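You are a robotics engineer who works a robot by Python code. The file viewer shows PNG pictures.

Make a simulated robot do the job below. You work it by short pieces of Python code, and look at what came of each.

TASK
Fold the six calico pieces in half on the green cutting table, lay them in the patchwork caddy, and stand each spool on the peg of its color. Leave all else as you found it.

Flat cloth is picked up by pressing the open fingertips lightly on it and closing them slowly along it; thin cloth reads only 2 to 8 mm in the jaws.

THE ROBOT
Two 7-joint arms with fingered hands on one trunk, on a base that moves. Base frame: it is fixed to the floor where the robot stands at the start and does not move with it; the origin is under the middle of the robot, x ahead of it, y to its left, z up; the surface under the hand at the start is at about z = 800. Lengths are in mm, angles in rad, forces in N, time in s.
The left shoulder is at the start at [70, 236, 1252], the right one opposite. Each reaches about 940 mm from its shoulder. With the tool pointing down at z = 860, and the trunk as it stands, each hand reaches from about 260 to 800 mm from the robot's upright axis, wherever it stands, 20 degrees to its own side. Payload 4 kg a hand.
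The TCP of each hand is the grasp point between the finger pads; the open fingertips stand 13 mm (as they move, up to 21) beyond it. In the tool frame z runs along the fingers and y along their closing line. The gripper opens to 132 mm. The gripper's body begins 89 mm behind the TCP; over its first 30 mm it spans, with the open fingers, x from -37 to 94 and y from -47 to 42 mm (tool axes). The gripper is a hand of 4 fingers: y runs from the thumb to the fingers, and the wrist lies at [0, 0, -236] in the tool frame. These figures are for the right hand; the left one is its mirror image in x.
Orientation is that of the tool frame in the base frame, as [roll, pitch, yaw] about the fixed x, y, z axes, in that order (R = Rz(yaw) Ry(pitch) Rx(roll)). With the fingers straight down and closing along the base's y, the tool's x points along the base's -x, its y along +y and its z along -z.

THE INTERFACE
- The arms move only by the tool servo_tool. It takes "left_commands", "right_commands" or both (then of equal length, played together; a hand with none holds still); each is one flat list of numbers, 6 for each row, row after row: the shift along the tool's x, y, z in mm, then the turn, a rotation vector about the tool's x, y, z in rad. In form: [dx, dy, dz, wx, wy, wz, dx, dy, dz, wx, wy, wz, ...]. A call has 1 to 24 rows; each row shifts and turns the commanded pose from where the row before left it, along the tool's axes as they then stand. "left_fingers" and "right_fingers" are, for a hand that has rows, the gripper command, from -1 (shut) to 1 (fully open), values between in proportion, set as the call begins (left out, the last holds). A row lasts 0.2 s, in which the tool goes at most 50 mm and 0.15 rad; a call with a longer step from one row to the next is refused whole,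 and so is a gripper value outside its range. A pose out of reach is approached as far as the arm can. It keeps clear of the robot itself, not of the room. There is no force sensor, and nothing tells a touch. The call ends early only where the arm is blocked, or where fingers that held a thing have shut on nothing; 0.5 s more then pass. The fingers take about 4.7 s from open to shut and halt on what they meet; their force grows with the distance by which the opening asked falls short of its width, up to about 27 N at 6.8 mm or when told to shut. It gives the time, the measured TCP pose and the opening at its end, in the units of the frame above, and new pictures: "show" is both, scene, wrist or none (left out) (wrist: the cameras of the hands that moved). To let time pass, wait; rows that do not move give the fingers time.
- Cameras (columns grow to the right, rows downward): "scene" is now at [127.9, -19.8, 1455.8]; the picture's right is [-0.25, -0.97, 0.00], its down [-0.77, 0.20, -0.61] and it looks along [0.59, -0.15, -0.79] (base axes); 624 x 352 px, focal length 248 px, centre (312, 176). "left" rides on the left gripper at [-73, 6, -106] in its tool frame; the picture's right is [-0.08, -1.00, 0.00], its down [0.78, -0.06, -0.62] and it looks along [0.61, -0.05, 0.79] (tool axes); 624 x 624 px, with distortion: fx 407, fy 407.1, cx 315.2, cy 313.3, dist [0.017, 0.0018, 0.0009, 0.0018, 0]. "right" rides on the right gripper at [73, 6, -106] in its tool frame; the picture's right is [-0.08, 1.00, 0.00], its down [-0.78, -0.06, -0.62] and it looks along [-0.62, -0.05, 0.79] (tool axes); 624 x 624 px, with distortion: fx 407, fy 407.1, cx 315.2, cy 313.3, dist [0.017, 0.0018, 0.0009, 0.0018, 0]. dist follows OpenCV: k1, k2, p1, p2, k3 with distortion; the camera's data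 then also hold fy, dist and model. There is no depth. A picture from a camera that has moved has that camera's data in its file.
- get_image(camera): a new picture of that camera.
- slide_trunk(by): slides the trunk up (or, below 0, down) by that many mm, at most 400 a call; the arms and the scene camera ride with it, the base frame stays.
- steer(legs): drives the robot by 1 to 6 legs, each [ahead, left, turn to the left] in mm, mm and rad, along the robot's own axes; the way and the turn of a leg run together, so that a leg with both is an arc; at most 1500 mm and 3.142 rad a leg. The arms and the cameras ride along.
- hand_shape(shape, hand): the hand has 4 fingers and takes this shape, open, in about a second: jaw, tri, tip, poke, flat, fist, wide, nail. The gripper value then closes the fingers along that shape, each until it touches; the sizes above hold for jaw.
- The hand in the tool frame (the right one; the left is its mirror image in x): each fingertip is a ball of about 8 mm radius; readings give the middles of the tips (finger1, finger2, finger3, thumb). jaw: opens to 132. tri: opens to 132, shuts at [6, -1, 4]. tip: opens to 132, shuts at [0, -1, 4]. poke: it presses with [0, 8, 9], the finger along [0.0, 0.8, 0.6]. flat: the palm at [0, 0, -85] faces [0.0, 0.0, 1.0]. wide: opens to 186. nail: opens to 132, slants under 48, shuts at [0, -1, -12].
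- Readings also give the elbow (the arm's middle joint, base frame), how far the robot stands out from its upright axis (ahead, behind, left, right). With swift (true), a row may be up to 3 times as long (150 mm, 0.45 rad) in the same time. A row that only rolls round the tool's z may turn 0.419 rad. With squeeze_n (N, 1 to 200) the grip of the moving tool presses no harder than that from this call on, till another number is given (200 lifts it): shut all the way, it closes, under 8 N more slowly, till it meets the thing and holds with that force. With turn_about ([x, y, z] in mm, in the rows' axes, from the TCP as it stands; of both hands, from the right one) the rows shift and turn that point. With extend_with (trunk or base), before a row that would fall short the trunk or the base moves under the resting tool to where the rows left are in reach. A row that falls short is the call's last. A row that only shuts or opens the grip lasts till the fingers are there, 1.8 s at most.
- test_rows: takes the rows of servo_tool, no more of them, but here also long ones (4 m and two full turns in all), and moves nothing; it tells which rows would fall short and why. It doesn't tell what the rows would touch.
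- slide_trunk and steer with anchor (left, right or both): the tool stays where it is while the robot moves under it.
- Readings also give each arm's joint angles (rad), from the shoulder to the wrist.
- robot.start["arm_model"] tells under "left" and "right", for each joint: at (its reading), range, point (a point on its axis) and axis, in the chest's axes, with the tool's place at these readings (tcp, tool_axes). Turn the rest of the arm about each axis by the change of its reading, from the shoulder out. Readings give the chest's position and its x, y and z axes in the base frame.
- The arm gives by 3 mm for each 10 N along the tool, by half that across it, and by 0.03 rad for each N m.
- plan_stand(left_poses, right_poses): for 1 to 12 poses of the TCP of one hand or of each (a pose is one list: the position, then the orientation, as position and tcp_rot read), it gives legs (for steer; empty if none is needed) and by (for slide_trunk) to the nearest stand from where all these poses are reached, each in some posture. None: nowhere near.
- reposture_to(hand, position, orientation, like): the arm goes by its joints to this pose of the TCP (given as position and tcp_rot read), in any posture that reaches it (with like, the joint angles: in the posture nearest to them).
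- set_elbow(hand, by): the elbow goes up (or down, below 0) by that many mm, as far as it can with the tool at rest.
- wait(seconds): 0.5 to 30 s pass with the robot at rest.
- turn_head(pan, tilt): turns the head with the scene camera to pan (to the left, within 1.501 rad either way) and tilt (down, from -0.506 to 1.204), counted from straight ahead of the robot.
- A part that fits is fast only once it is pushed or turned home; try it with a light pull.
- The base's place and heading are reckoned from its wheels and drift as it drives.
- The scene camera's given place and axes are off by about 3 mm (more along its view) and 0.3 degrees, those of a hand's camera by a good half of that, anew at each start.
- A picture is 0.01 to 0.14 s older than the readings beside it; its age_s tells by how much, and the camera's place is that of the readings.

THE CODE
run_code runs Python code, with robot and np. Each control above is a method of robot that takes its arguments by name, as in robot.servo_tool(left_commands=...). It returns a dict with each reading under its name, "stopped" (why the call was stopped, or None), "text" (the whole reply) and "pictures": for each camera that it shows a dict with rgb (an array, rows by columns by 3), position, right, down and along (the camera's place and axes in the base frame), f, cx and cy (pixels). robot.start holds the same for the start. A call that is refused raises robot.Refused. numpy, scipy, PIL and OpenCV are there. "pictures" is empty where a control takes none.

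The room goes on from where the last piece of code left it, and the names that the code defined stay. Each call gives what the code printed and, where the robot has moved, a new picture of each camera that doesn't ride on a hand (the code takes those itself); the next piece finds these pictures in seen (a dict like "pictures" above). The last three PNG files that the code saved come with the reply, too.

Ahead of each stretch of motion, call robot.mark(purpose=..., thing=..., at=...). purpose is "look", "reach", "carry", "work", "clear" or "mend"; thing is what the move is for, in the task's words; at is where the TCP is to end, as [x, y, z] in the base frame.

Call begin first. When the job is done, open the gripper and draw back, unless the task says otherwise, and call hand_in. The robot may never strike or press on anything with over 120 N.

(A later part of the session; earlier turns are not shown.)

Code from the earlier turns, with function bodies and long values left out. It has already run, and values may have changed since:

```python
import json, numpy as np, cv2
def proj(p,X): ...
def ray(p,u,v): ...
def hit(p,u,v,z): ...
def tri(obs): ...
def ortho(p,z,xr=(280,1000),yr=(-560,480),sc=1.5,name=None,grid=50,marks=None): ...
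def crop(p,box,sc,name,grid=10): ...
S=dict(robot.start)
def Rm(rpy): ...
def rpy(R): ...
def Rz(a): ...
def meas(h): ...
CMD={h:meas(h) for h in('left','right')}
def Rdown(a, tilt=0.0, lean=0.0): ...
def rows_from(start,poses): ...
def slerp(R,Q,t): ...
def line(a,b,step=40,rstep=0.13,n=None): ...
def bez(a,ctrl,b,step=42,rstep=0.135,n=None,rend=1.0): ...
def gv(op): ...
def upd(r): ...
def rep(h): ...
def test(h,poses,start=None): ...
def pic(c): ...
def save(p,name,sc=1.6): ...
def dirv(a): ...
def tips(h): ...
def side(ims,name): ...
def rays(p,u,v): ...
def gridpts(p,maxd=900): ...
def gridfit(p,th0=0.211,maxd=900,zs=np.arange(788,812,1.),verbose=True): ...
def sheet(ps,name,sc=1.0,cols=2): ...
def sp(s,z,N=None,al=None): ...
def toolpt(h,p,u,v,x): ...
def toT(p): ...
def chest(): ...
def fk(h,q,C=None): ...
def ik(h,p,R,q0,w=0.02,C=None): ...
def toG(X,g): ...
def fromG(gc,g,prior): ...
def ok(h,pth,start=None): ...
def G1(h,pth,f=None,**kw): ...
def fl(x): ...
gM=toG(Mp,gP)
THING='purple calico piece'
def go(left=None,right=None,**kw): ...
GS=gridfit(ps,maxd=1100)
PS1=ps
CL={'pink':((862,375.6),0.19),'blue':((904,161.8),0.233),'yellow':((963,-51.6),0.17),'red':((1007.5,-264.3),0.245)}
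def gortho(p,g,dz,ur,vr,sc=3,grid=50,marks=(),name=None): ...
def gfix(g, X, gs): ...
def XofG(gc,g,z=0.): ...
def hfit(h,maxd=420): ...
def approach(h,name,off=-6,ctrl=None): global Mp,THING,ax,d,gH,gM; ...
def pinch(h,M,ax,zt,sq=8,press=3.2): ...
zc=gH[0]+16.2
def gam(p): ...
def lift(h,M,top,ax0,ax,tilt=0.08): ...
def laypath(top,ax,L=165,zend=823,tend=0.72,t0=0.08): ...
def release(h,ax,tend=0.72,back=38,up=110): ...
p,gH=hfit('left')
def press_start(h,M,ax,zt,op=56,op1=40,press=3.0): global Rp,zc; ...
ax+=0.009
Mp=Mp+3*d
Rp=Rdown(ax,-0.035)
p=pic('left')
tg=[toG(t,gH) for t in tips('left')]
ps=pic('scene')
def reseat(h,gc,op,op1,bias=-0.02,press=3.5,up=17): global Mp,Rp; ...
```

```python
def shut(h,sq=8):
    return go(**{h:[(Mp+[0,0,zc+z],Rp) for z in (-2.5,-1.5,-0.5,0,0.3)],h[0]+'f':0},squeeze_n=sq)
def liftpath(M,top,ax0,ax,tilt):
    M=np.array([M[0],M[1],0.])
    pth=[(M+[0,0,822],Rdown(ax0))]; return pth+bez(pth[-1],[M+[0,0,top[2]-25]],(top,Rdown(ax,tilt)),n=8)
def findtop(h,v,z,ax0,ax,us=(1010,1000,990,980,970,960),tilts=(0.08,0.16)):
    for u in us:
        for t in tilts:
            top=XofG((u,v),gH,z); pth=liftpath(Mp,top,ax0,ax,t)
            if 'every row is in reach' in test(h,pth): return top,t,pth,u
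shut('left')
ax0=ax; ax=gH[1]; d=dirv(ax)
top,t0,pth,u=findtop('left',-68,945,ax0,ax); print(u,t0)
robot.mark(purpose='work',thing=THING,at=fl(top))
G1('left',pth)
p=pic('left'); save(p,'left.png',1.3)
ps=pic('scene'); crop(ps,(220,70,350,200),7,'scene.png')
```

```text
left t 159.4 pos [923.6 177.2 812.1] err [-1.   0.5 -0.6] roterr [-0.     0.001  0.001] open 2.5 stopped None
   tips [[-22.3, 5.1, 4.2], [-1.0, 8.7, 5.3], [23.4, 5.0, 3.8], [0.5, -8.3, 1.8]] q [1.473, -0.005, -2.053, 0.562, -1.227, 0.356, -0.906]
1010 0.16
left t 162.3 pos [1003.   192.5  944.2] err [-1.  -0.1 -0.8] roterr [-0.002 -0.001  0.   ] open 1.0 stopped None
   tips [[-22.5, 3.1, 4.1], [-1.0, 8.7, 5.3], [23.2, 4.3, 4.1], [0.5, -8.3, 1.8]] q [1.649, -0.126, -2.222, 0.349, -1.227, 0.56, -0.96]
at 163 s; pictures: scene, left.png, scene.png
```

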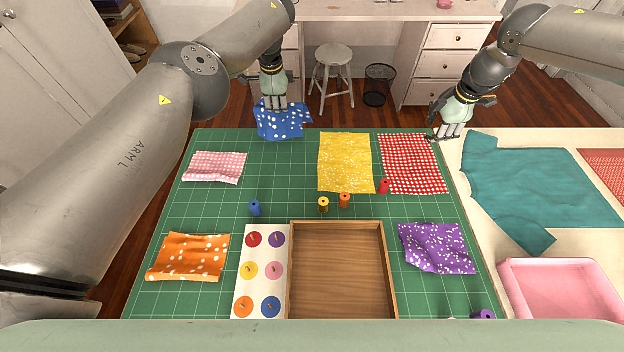

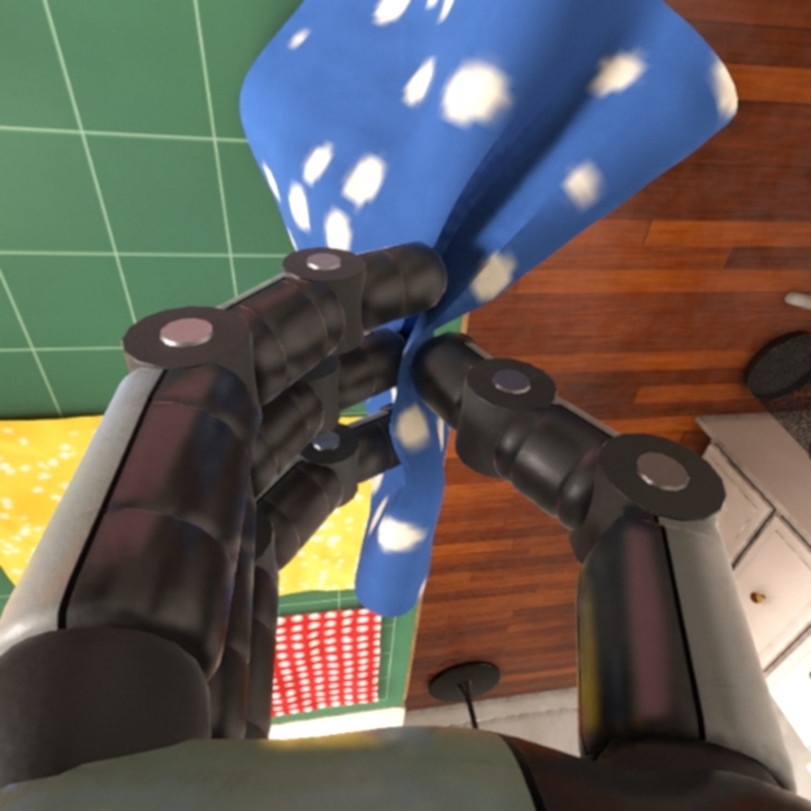

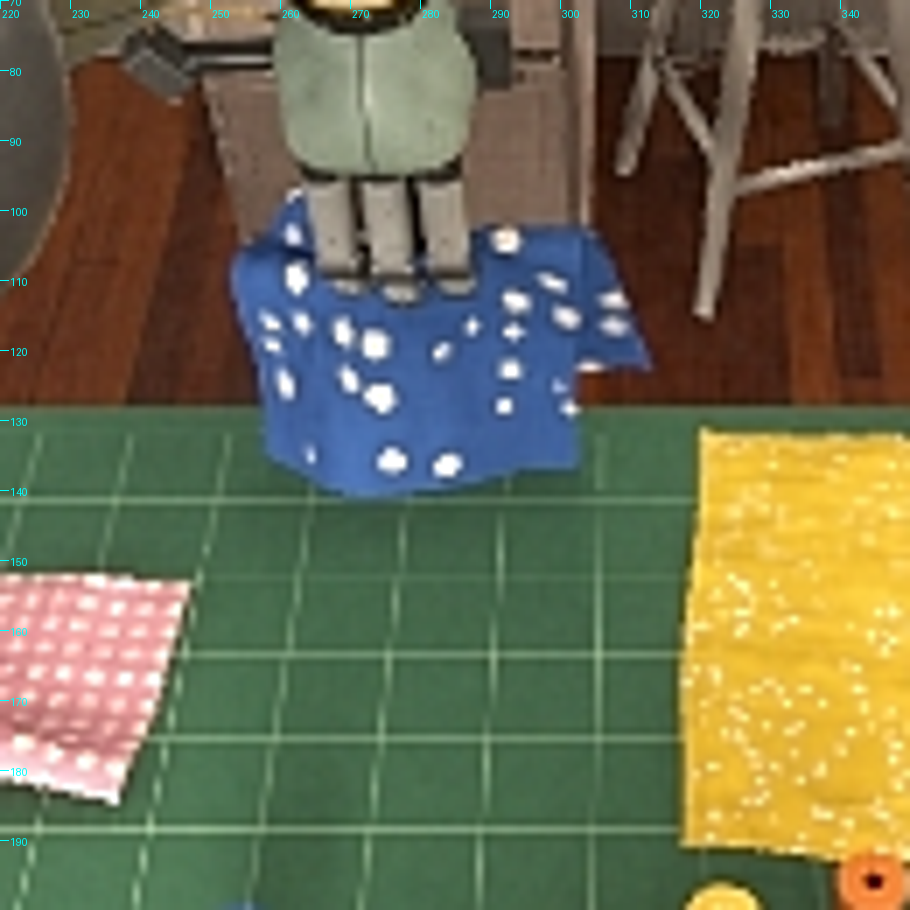

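```python
lay=laypath(top,ax,L=168,t0=t0)
robot.mark(purpose='work',thing=THING,at=fl(lay[-1][0]))
G1('left',lay); print(S['left_elbow'])
p=pic('left'); save(p,'left.png',1.3)
ps=pic('scene'); gortho(ps,GS,4,(720,1050),(-200,60),3,name='o1.png')
```

```text
left t 165.5 pos [835.9 154.4 822.1] err [-4.8  1.  -0.9] roterr [-0.003  0.002  0.   ] open 1.0 stopped None
   tips [[-22.5, 3.1, 4.1], [-1.0, 8.7, 5.3], [23.2, 4.3, 4.1], [0.5, -8.3, 1.8]] q [1.461, 0.508, -2.039, 1.887, -0.843, -0.941, -0.374]
[579.1, 368.1, 1207.2]
at 166 s; pictures: scene, left.png, o1.png
```

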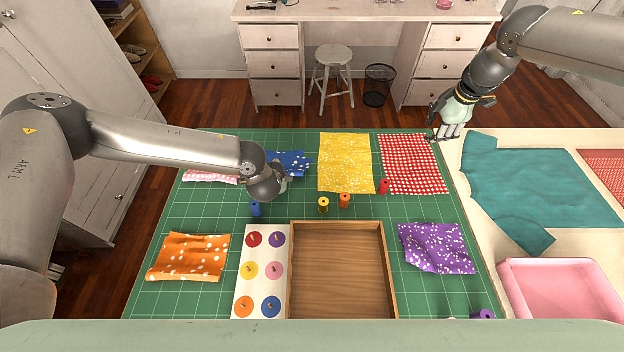

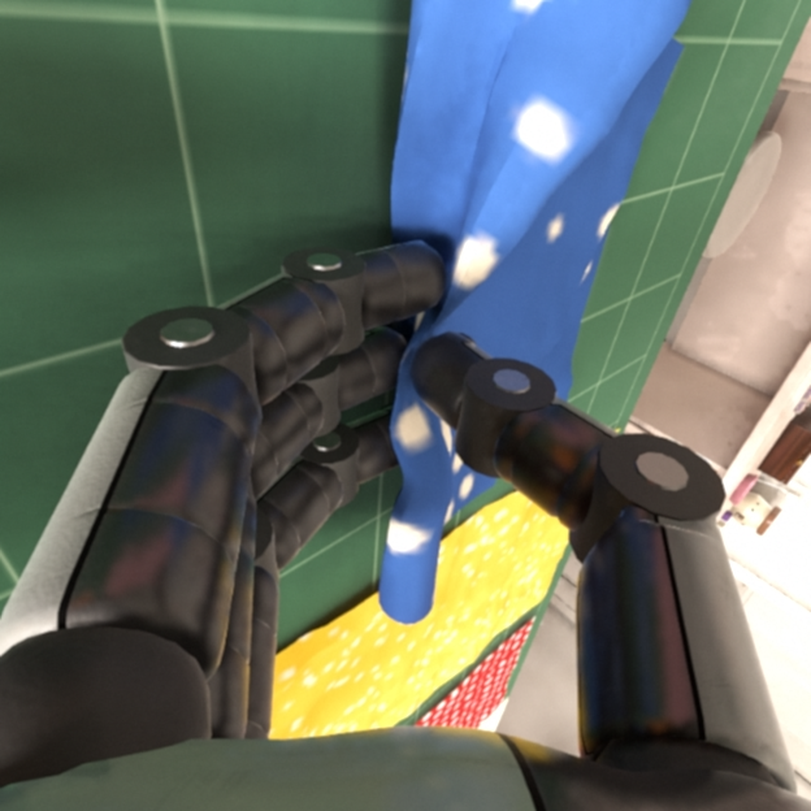

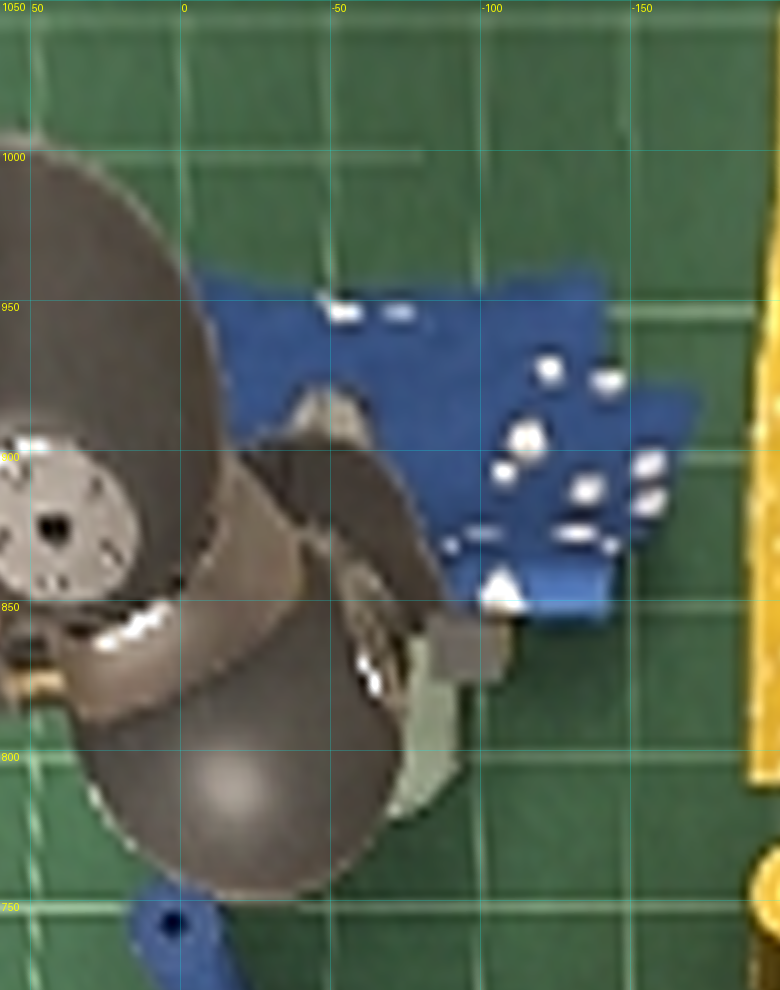

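```python
CMD['left']=meas('left'); e0=CMD['left'][0].copy(); R=CMD['left'][1]
robot.mark(purpose='clear',thing=THING,at=fl(e0-34*d+[0,0,20]))
pth=[(e0+[0,0,5],R),(e0-2*d+[0,0,8],R),(e0-12*d+[0,0,9],R),(e0-24*d+[0,0,12],R),(e0-32*d+[0,0,22],R)]
c1=XofG((925,-75),gH)
pth+=bez(pth[-1],[e0-34*d+[0,0,65],c1+[0,0,905]],(c1+[0,0,885],Rdown(ax,0.2)),n=6)
G1('left',pth,28); print(S['left_elbow'])
p,gH=hfit('left'); tg=[toG(t,gH) for t in tips('left')]; print(tg)
ps=pic('scene')
side([gortho(p,gH,5,(780,1020),(-190,60),3.3,marks=tg,grid=20),gortho(ps,GS,5,(780,1020),(-190,60),3.3,marks=tg,grid=20)],'o1.png'); save(p,'left.png',1.5)
```

```text
left t 168.2 pos [923.6 164.4 884.8] err [ 0.6 -1.6 -0.2] roterr [ 0.002 -0.    -0.005] open 29.0 stopped None
   tips [[-22.1, 22.2, 4.9], [0.2, 22.7, 5.4], [22.6, 21.6, 4.6], [0.4, -22.5, 3.0]] q [1.587, 0.281, -1.812, 1.189, -1.23, -0.063, -0.651]
[624.0, 299.0, 1253.1]
n 3140 z,th,u0,v0 [797.331   0.235  12.035  22.184] med res 0.37
[array([903.775, -55.108]), array([903.292, -77.405]), array([904.117, -99.811]), array([947.106, -77.81 ])]
at 168 s; pictures: scene, o1.png, left.png
```

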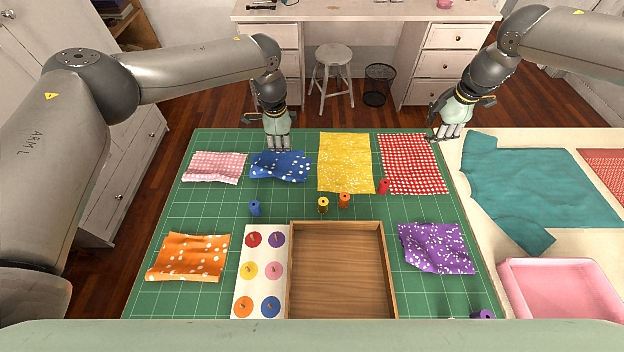

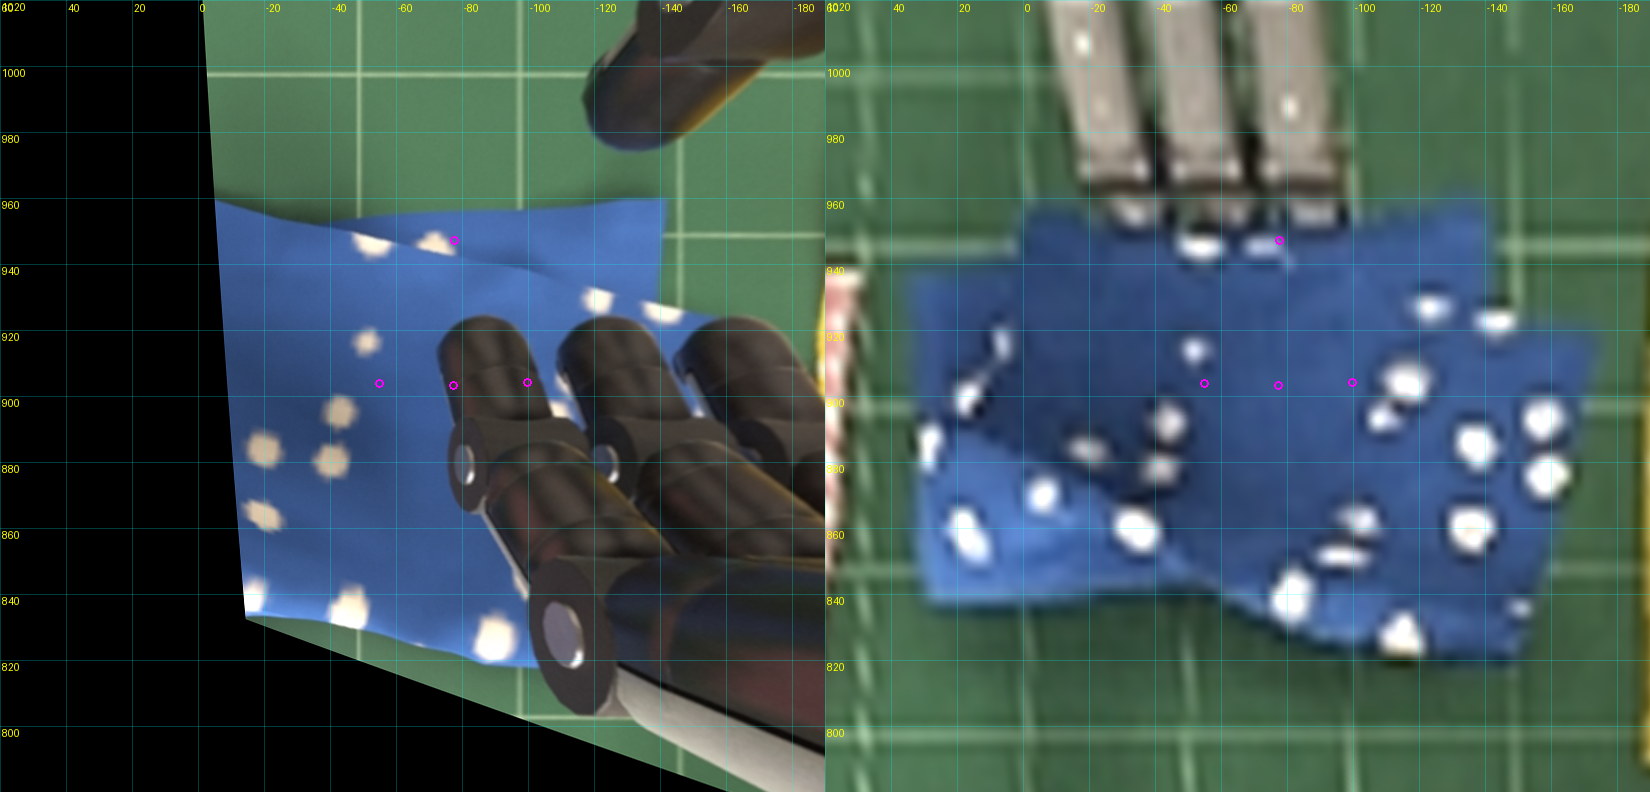

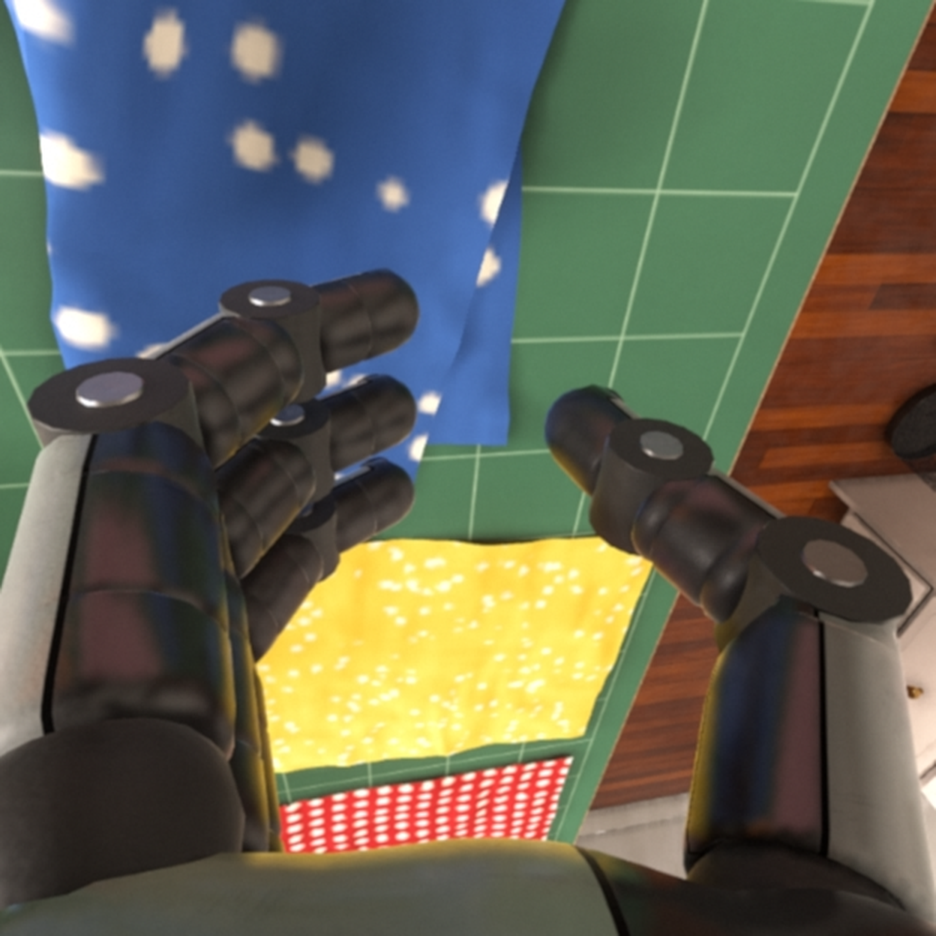

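```python
def dragtop(h,C0,a0,C1,a1,press=2.5,n=7):
    zz=gH[0]+21.6-press; th=gH[1]
    def pose(C,a,z): return (XofG(C,gH,z)+20.5*dirv(th+a),Rdown(th+a,0.2))
    C0=np.array(C0,float);C1=np.array(C1,float)
    robot.mark(purpose='work',thing=THING,at=fl(pose(C1,a1,zz)[0]))
    pth=line(CMD[h],pose(C0,a0,zz+16),step=25)+[pose(C0,a0,zz+6),pose(C0,a0,zz)]
    pth+=[pose(C0+(C1-C0)*t,a0+(a1-a0)*t,zz) for t in (1-np.cos(np.linspace(0,np.pi,n+1)[1:]))/2]
    G1(h,pth)
dragtop('left',(912,-80.4),-0.18,(928,-56),0.18)
p=pic('left'); tg=[toG(t,gH) for t in tips('left')]
ps=pic('scene')
side([gortho(p,gH,5,(780,1020),(-190,60),3.3,marks=tg,grid=20),gortho(ps,GS,5,(780,1020),(-190,60),3.3,marks=tg,grid=20)],'o1.png'); save(p,'left.png',1.5)
```

```text
left t 171.6 pos [944.8 193.1 816.8] err [ 4.  -1.1  0.4] roterr [ 0.005 -0.001 -0.001] open 29.0 stopped None
   tips [[-22.1, 22.2, 4.9], [0.2, 22.7, 5.4], [22.6, 21.6, 4.6], [0.4, -22.5, 3.0]] q [1.457, 0.192, -1.838, 0.902, -1.152, -0.079, -0.648]
at 172 s; pictures: scene, o1.png, left.png
```

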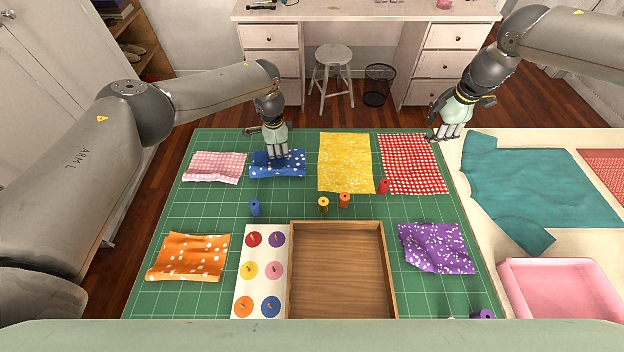

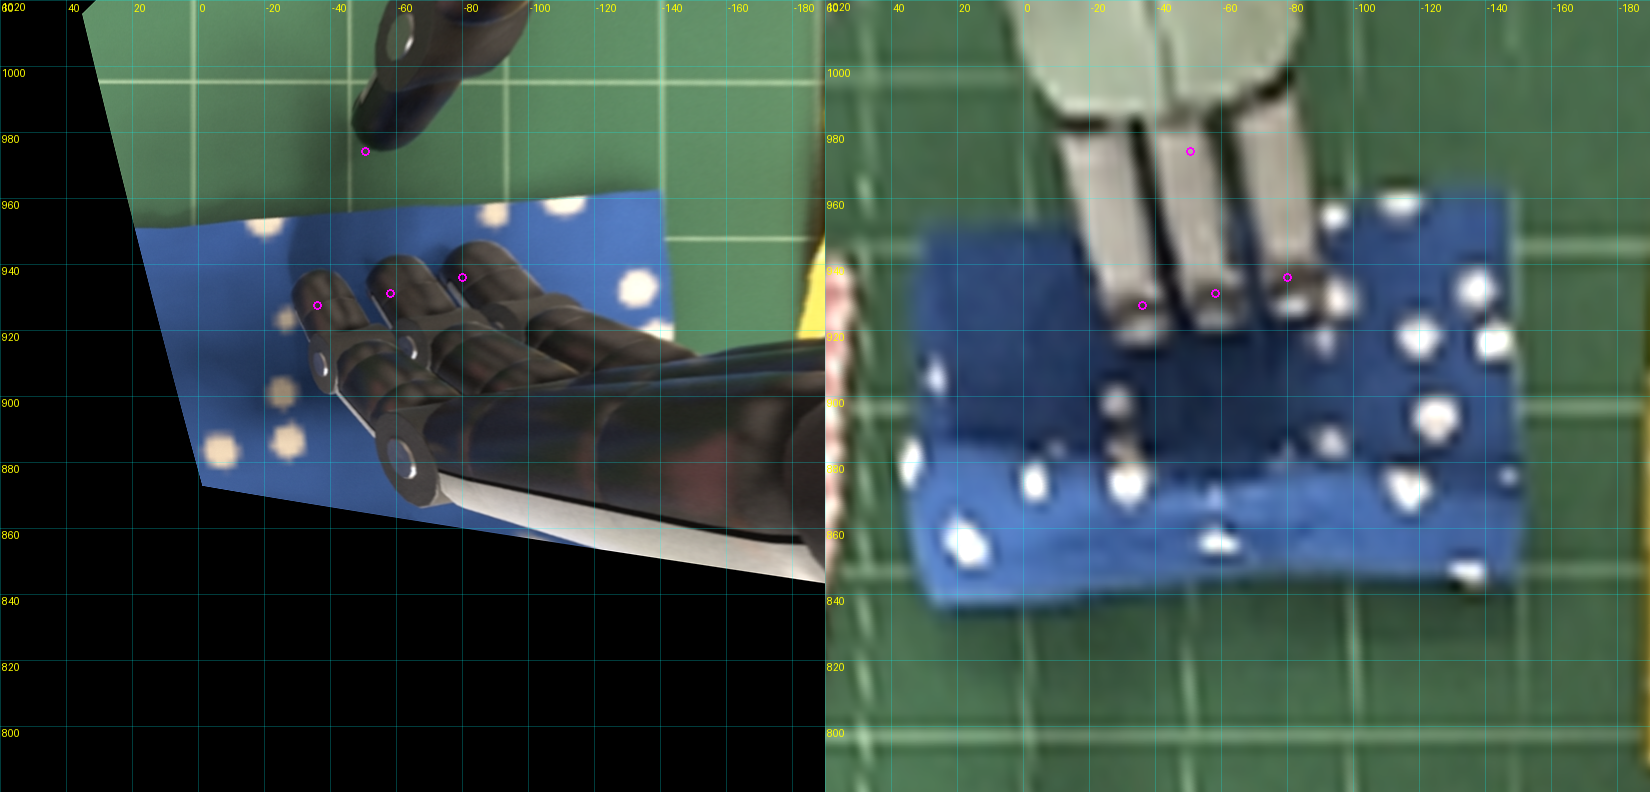

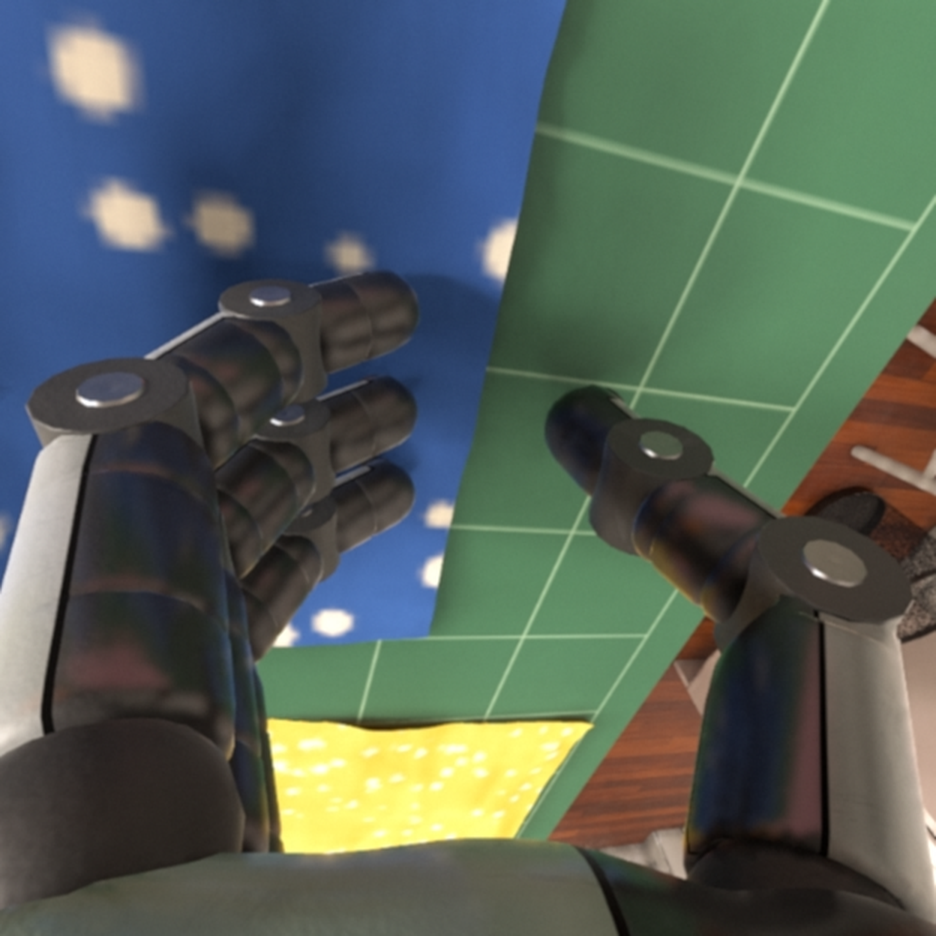

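```python
c0=CMD['left'][0].copy(); R=CMD['left'][1]
robot.mark(purpose='clear',thing=THING,at=fl(XofG((830,140),GS,960)))
pth=[(c0+[0,0,10],R)]; pth+=bez(pth[-1],[c0+[0,0,110]],(XofG((830,140),GS,960),Rdown(GS[1],0.05)),step=42)
G1('left',pth,44)
def approach(h,name,off=-6,ctrl=None,op=44):
    global THING,Mp,ax,d,gM,gH
    THING=name+' calico piece'; c,ax=CL[name]; d=dirv(ax); Mp=np.array([c[0],c[1],0.])+off*d; gM=toG(Mp,GS)
    robot.mark(purpose='reach',thing=THING,at=fl(Mp+[0,0,810]))
    pth=bez(CMD[h],ctrl or [Mp+[0,0,max(CMD[h][0][2],900)]],(Mp+[0,0,855],Rdown(ax,-0.025)),step=30)
    G1(h,pth,op,squeeze_n=20)
    p,gH=hfit(h); M2=XofG(gM,gH); print('corr',M2-Mp,'dth',gH[1]-GS[1])
    ur=(gM[0]-150,gM[0]+160); vr=(gM[1]-125,gM[1]+125)
    side([gortho(p,gH,3,ur,vr,3,marks=[gM]),gortho(PS1,GS,3,ur,vr,3,marks=[gM])],'o1.png'); save(p,h+'.png',1.5)
    Mp=M2
approach('right','red',off=-7)
```

```text
left t 173.8 pos [787.2 344.4 960.1] err [ 2.9 -0.8  0.1] roterr [ 0.003 -0.003  0.004] open 44.2 stopped None
   tips [[-23.5, 29.7, 5.7], [-0.4, 29.6, 4.6], [23.0, 30.4, 4.8], [0.2, -31.2, 3.3]] q [1.941, 0.778, -2.087, 1.614, -1.269, 0.208, -0.759]
right t 175.1 pos [1000.8 -265.7  854.3] err [ 0.1  0.3 -0.7] roterr [0.003 0.    0.001] open 43.8 stopped None
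   tips [[23.1, 30.2, 5.6], [-0.3, 29.7, 4.9], [-23.0, 30.2, 4.6], [0.1, -30.7, 4.1]] q [1.63, 0.531, -2.072, 0.993, -1.211, 0.307, -1.087]
n 1281 z,th,u0,v0 [798.119   0.212  12.4    32.536] med res 0.44
corr [-5.894 -2.022  0.   ] dth -0.014152514852247416
at 175 s; pictures: scene, o1.png, right.png
```

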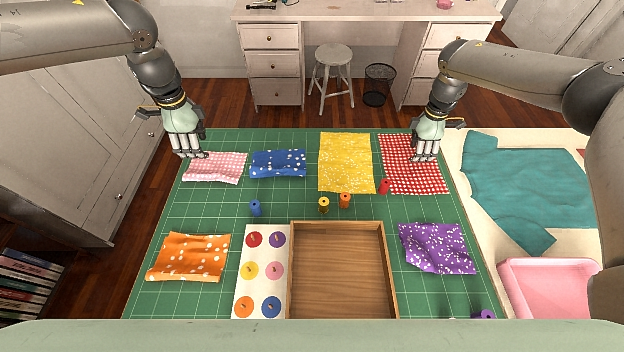

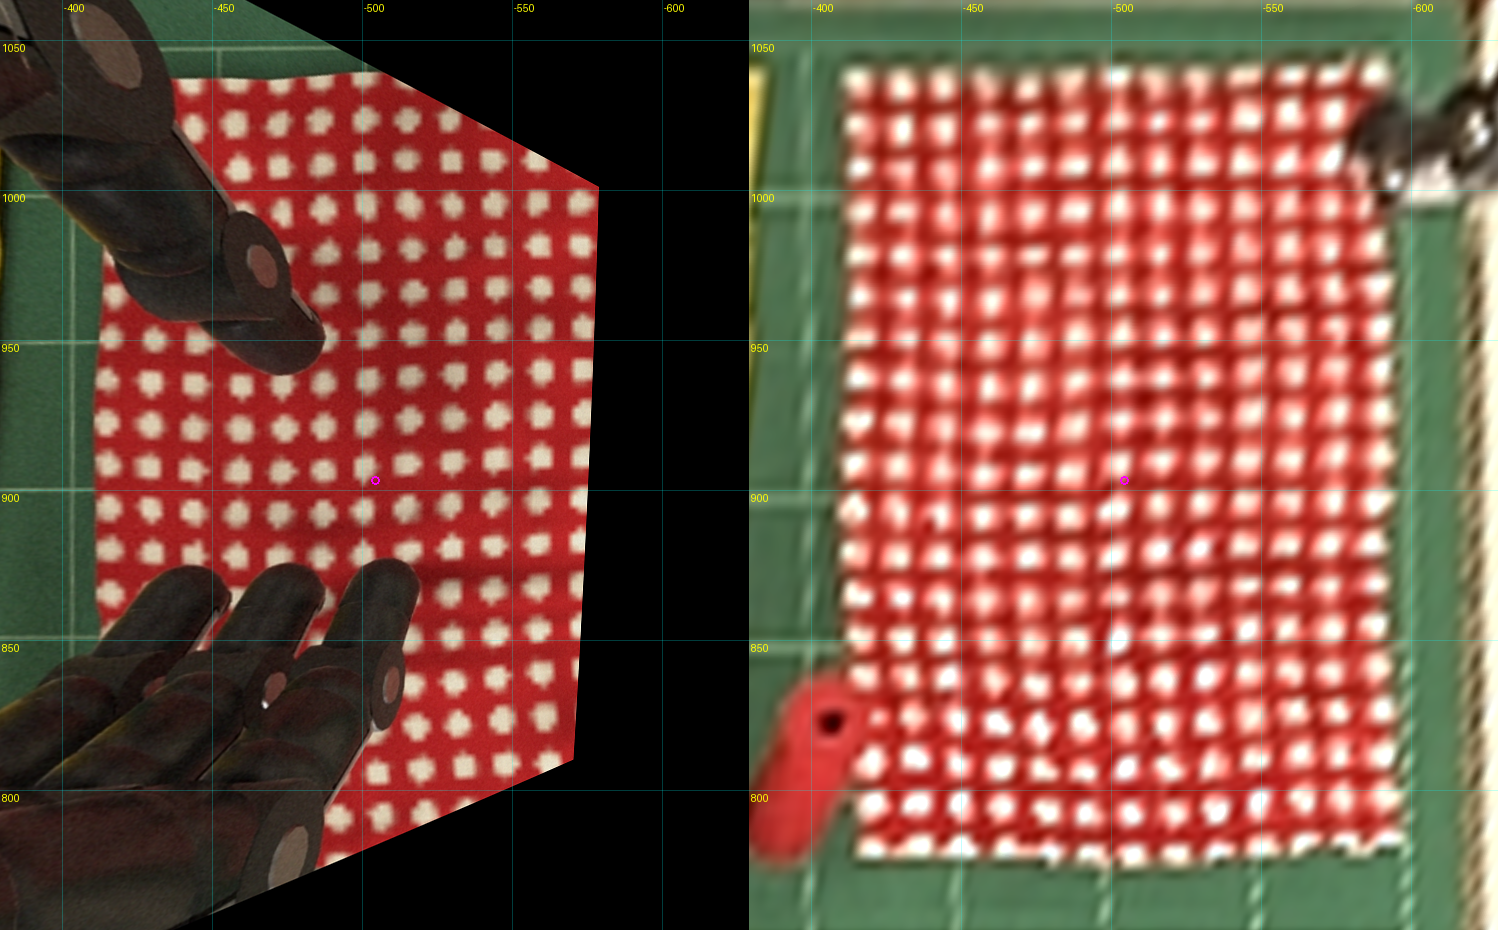

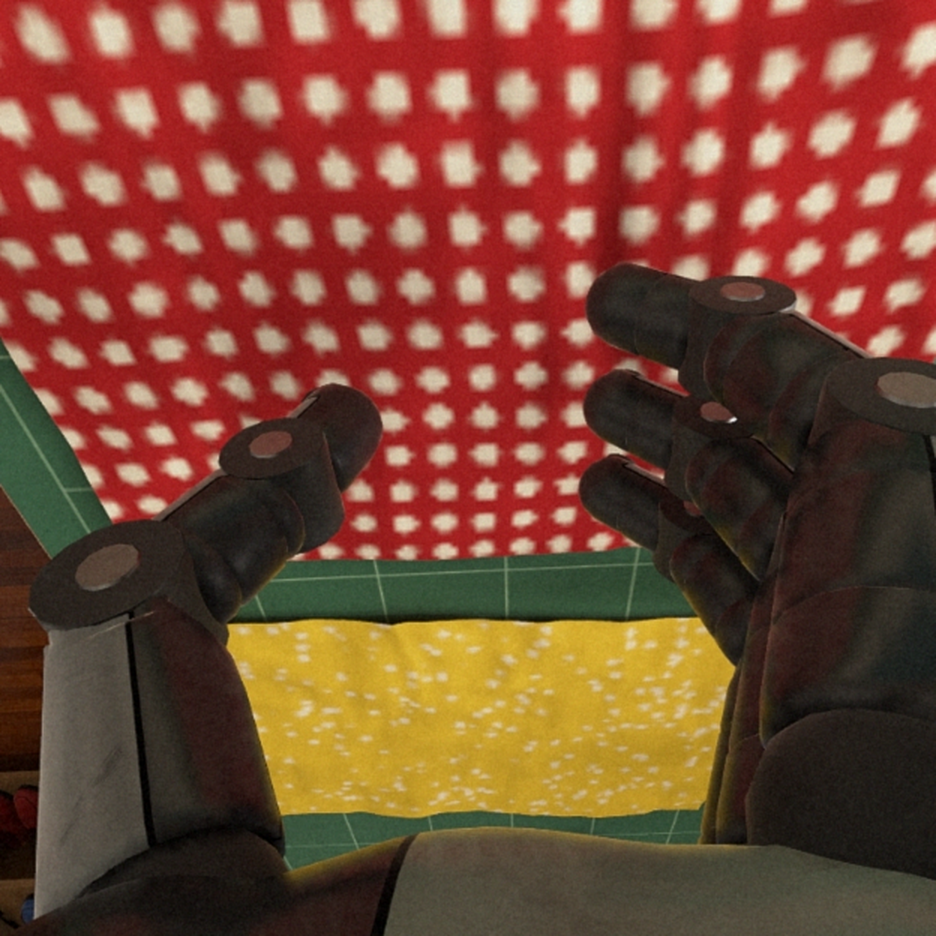

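```python
def press_start(h,M,ax,zt,op1=28,press=3.5,bias=-0.025):
    global zc,Rp
    Rp=Rdown(ax,bias); M=np.array([M[0],M[1],0.]); zc=zt+16.0
    z0=CMD[h][0][2]
    G1(h,[(M+[0,0,z],Rp) for z in ((z0+zc)/2,zc+8,zc+1,zc-press)])
    ims=[pic(h)]
    robot.mark(purpose='work',thing=THING,at=fl(M+[0,0,zc]))
    r=go(**{h:[(M+[0,0,zc-press],Rp)],h[0]+'f':op1}); ims.append(pic(h))
    sheet(ims,h+'.png',1.4,2)
ax+=gH[1]-GS[1]; d=dirv(ax); Mp=Mp-1.5*d
press_start('right',Mp,ax,gH[0])
```

```text
right t 176.2 pos [ 994.6 -268.2  813.9] err [1.2 0.2 3.3] roterr [-0.    -0.008 -0.001] open 43.8 stopped None
   tips [[23.1, 30.2, 5.6], [-0.3, 29.7, 4.9], [-23.0, 30.2, 4.6], [0.1, -30.8, 2.8]] q [1.553, 0.525, -2.068, 0.972, -1.147, 0.269, -1.065]
STOPPED stopped in row 1 (right hand): the held thing left the tool; the commanded pose is now the measured one
time: 178.3
left_position: [786.6, 344.9, 960.1]
left_tcp_rot: [-3.087, 0.002, -1.34]
left_opening: 44.2
left_shape: jaw
left_fingertips: [[-23.5, 29.7, 5.7], [-0.4, 29.6, 4.6], [23.0, 30.4, 4.8], [0.2, -31.2, 3.3]]
left_joint angles: [1.941, 0.777, -2.087, 1.614, -1.269, 0.206, -0.757]
left_elbow: [503.1, 432.1, 1336.8]
right_position: [993.9, -267.3, 814.4]
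right_tcp_rot: [3.119, -0.002, -1.337]
right_opening: 27.5
right_shape: jaw
right_fingertips: [[22.7, 22.6, 5.9], [-0.3, 23.7, 6.6], [-23.2, 22.5, 6.1], [0.6, -21.4, 3.8]]
right_joint angles: [1.555, 0.52, -2.07, 0.969, -1.152, 0.276, -1.07]
right_elbow: [754.1, -375.9, 1235.3]
right joints allow a turn about the tool's z of: [4.363, -2.094]
trunk travel left (down, up): [-734.0, 206.0]
robot x, y, heading: [292.9, -91.2, 0.228]
stands out: [710.0, 290.0, 540.0, 460.0]
chest position: [296.1, -87.9, 1254.6]
chest axes: [[0.9739, 0.2271, -0.0038], [-0.2271, 0.9739, -0.0003], [0.0037, 0.0012, 1.0]]
head pan, tilt: [0.0, 0.949]
stopped in row 1 (right hand): the held thing left the tool; the commanded pose is now the measured one
right t 178.3 pos [ 993.9 -267.3  814.4] err [0.5 1.1 3.8] roterr [-0.001 -0.003  0.003] open 27.5 stopped stopped in row 1 (right hand): the held thing left the tool; the commanded pose is now the measured one
   tips [[22.7, 22.6, 5.9], [-0.3, 23.7, 6.6], [-23.2, 22.5, 6.1], [0.6, -21.4, 3.8]] q [1.555, 0.52, -2.07, 0.969, -1.152, 0.276, -1.07]
at 178 s; pictures: scene, right.png
```

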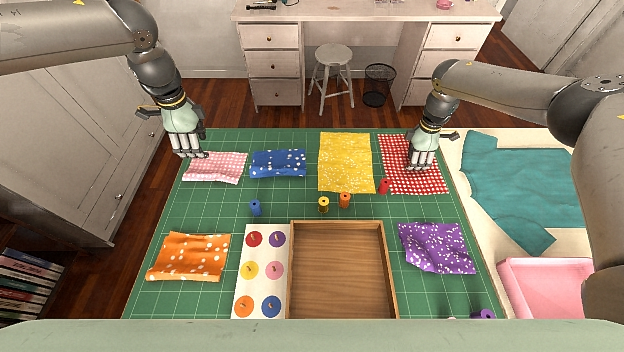

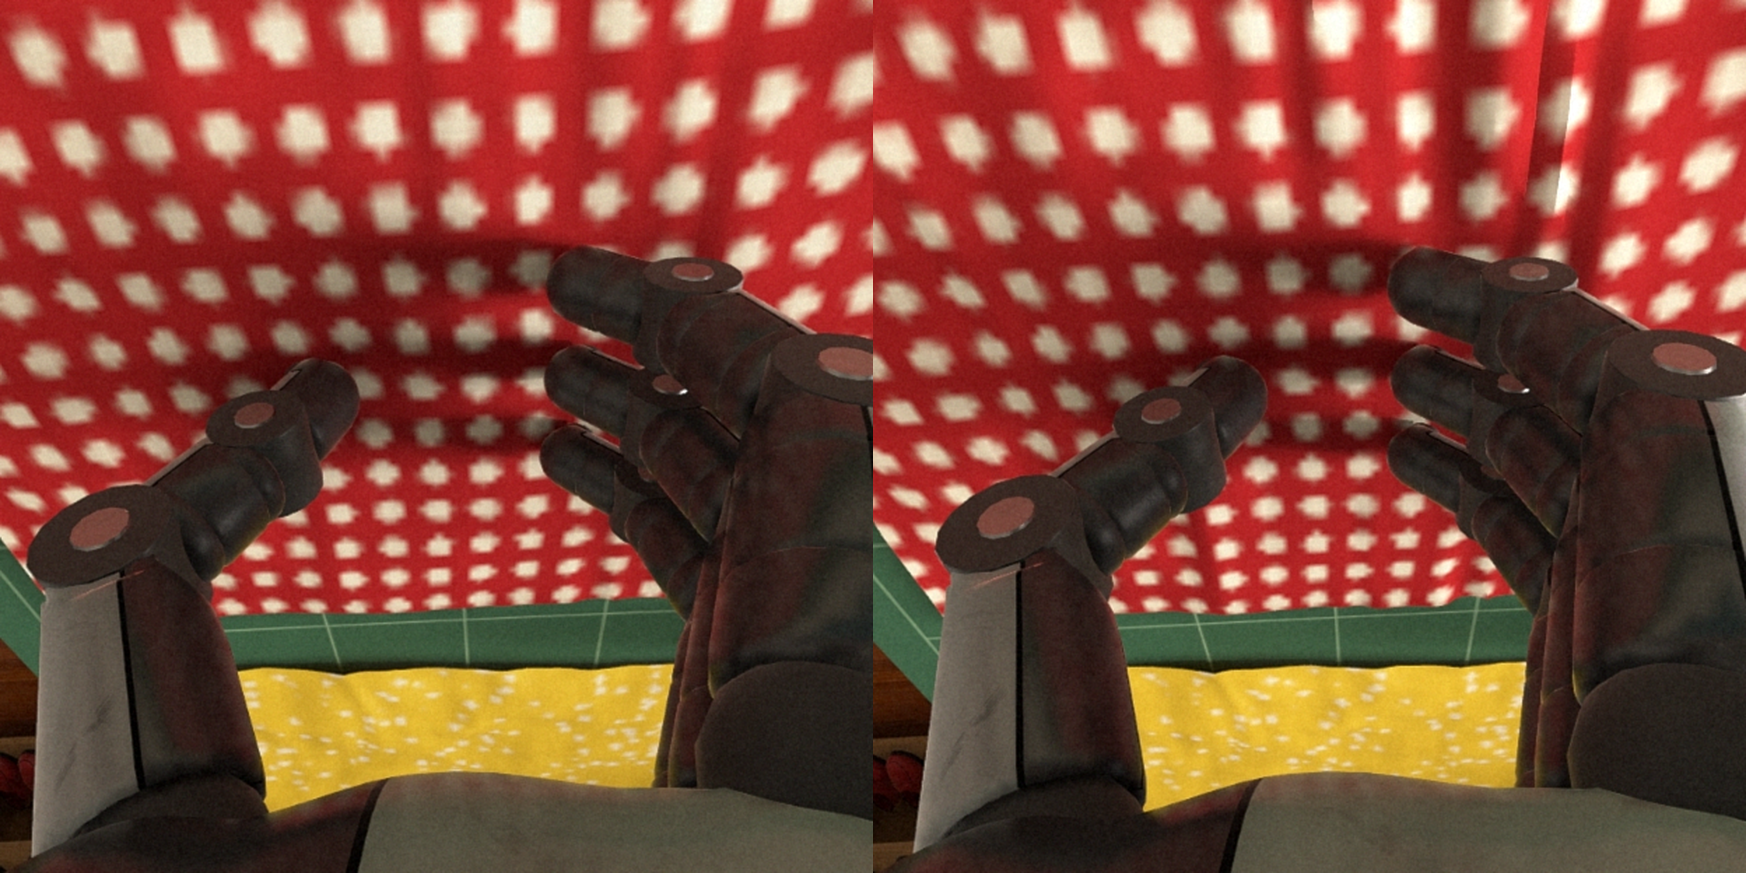

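```python
def seed(h,gc,op=66,op1=46,press=4,bias=-0.03,shift=10):
    global Mp,Rp,zc
    Mp=XofG(gc,gH); Rp=Rdown(ax,bias); c0=CMD[h][0].copy(); z0=c0[2]; c0[2]=0; zc=gH[0]+16.0
    if z0<zc+6: pth=[(c0+[0,0,zc+7],Rp),((c0+Mp)/2+[0,0,zc+10],Rp),(Mp+[0,0,zc+9],Rp),(Mp+[0,0,zc+6],Rp)]
    else: pth=[((c0+Mp)/2+[0,0,(z0+zc)/2+3],Rp),(Mp+[0,0,zc+8],Rp)]
    G1(h,pth+[(Mp+[0,0,zc+1],Rp),(Mp+[0,0,zc-press],Rp)],op,squeeze_n=20)
    ims=[pic(h)]
    robot.mark(purpose='work',thing=THING,at=fl(Mp-shift*d+[0,0,zc]))
    go(**{h:[(Mp-shift*t*d+[0,0,zc-press],Rp) for t in (0.25,0.55,0.85,1,1)],h[0]+'f':op1}); ims.append(pic(h))
    Mp=Mp-shift*d
    sheet(ims,h+'.png',1.4,2)
    tg=[toG(t,gH) for t in tips(h)]; print(tg); ps=pic('scene')
    ur=(gc[0]-130,gc[0]+165); vr=(gc[1]-110,gc[1]+110)
    side([gortho(ims[-1],gH,5,ur,vr,3.4,marks=tg,grid=20),gortho(ps,GS,5,ur,vr,3.4,marks=tg,grid=20)],'o1.png')
G1('right',[(CMD['right'][0]+[0,0,6],CMD['right'][1])],quiet=True)
CMD['right']=(CMD['right'][0],CMD['right'][1])
robot.mark(purpose='mend',thing=THING,at=fl(XofG((884,-504),gH,810)))
c0=CMD['right'][0].copy()
G1('right',line(CMD['right'],(XofG((884,-504),gH,826),Rdown(ax,-0.03)),n=3),66,quiet=True)
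seed('right',(884,-504))
```

```text
right t 181.3 pos [ 976.8 -272.3  813.4] err [ 1.2 -0.3  3.3] roterr [ 0.001 -0.013 -0.   ] open 64.8 stopped None
   tips [[23.3, 41.2, 5.4], [-0.3, 41.4, 5.1], [-23.3, 41.2, 5.4], [0.4, -42.3, 2.7]] q [1.56, 0.59, -2.046, 1.091, -1.148, 0.215, -1.026]
STOPPED stopped in row 5 (right hand): the held thing left the tool; the commanded pose is now the measured one
time: 183.5
left_position: [786.4, 344.5, 960.4]
left_tcp_rot: [-3.087, 0.002, -1.34]
left_opening: 44.2
left_shape: jaw
left_fingertips: [[-23.5, 29.7, 5.7], [-0.4, 29.6, 4.6], [23.0, 30.4, 4.8], [0.2, -31.2, 3.3]]
left_joint angles: [1.941, 0.775, -2.087, 1.613, -1.271, 0.208, -0.757]
left_elbow: [503.1, 430.9, 1336.9]
right_position: [965.7, -273.4, 814.2]
right_tcp_rot: [3.117, 0.0, -1.337]
right_opening: 51.0
right_shape: jaw
right_fingertips: [[22.7, 35.9, 5.2], [-0.6, 35.5, 6.5], [-22.8, 35.8, 6.6], [0.1, -32.8, 3.2]]
right_joint angles: [1.567, 0.62, -2.035, 1.155, -1.157, 0.192, -1.004]
right_elbow: [744.9, -409.1, 1240.0]
right joints allow a turn about the tool's z of: [4.189, -2.269]
trunk travel left (down, up): [-734.0, 206.0]
robot x, y, heading: [292.8, -91.2, 0.228]
stands out: [690.0, 290.0, 540.0, 500.0]
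chest position: [295.7, -88.1, 1254.4]
chest axes: [[0.9739, 0.227, -0.0034], [-0.227, 0.9739, -0.0002], [0.0032, 0.001, 1.0]]
head pan, tilt: [0.0, 0.949]
stopped in row 5 (right hand): the held thing left the tool; the commanded pose is now the measured one
right t 183.5 pos [ 965.7 -273.4  814.2] err [-0.2  0.8  4.1] roterr [ 0.001 -0.005  0.003] open 51.0 stopped stopped in row 5 (right hand): the held thing left the tool; the commanded pose is now the measured one
   tips [[22.7, 35.9, 5.2], [-0.6, 35.5, 6.5], [-22.8, 35.8, 6.6], [0.1, -32.8, 3.2]] q [1.567, 0.62, -2.035, 1.155, -1.157, 0.192, -1.004]
[array([ 838.468, -526.787]), array([ 838.336, -503.484]), array([ 837.558, -481.296]), array([ 906.696, -502.718])]
at 184 s; pictures: scene, right.png, o1.png
```

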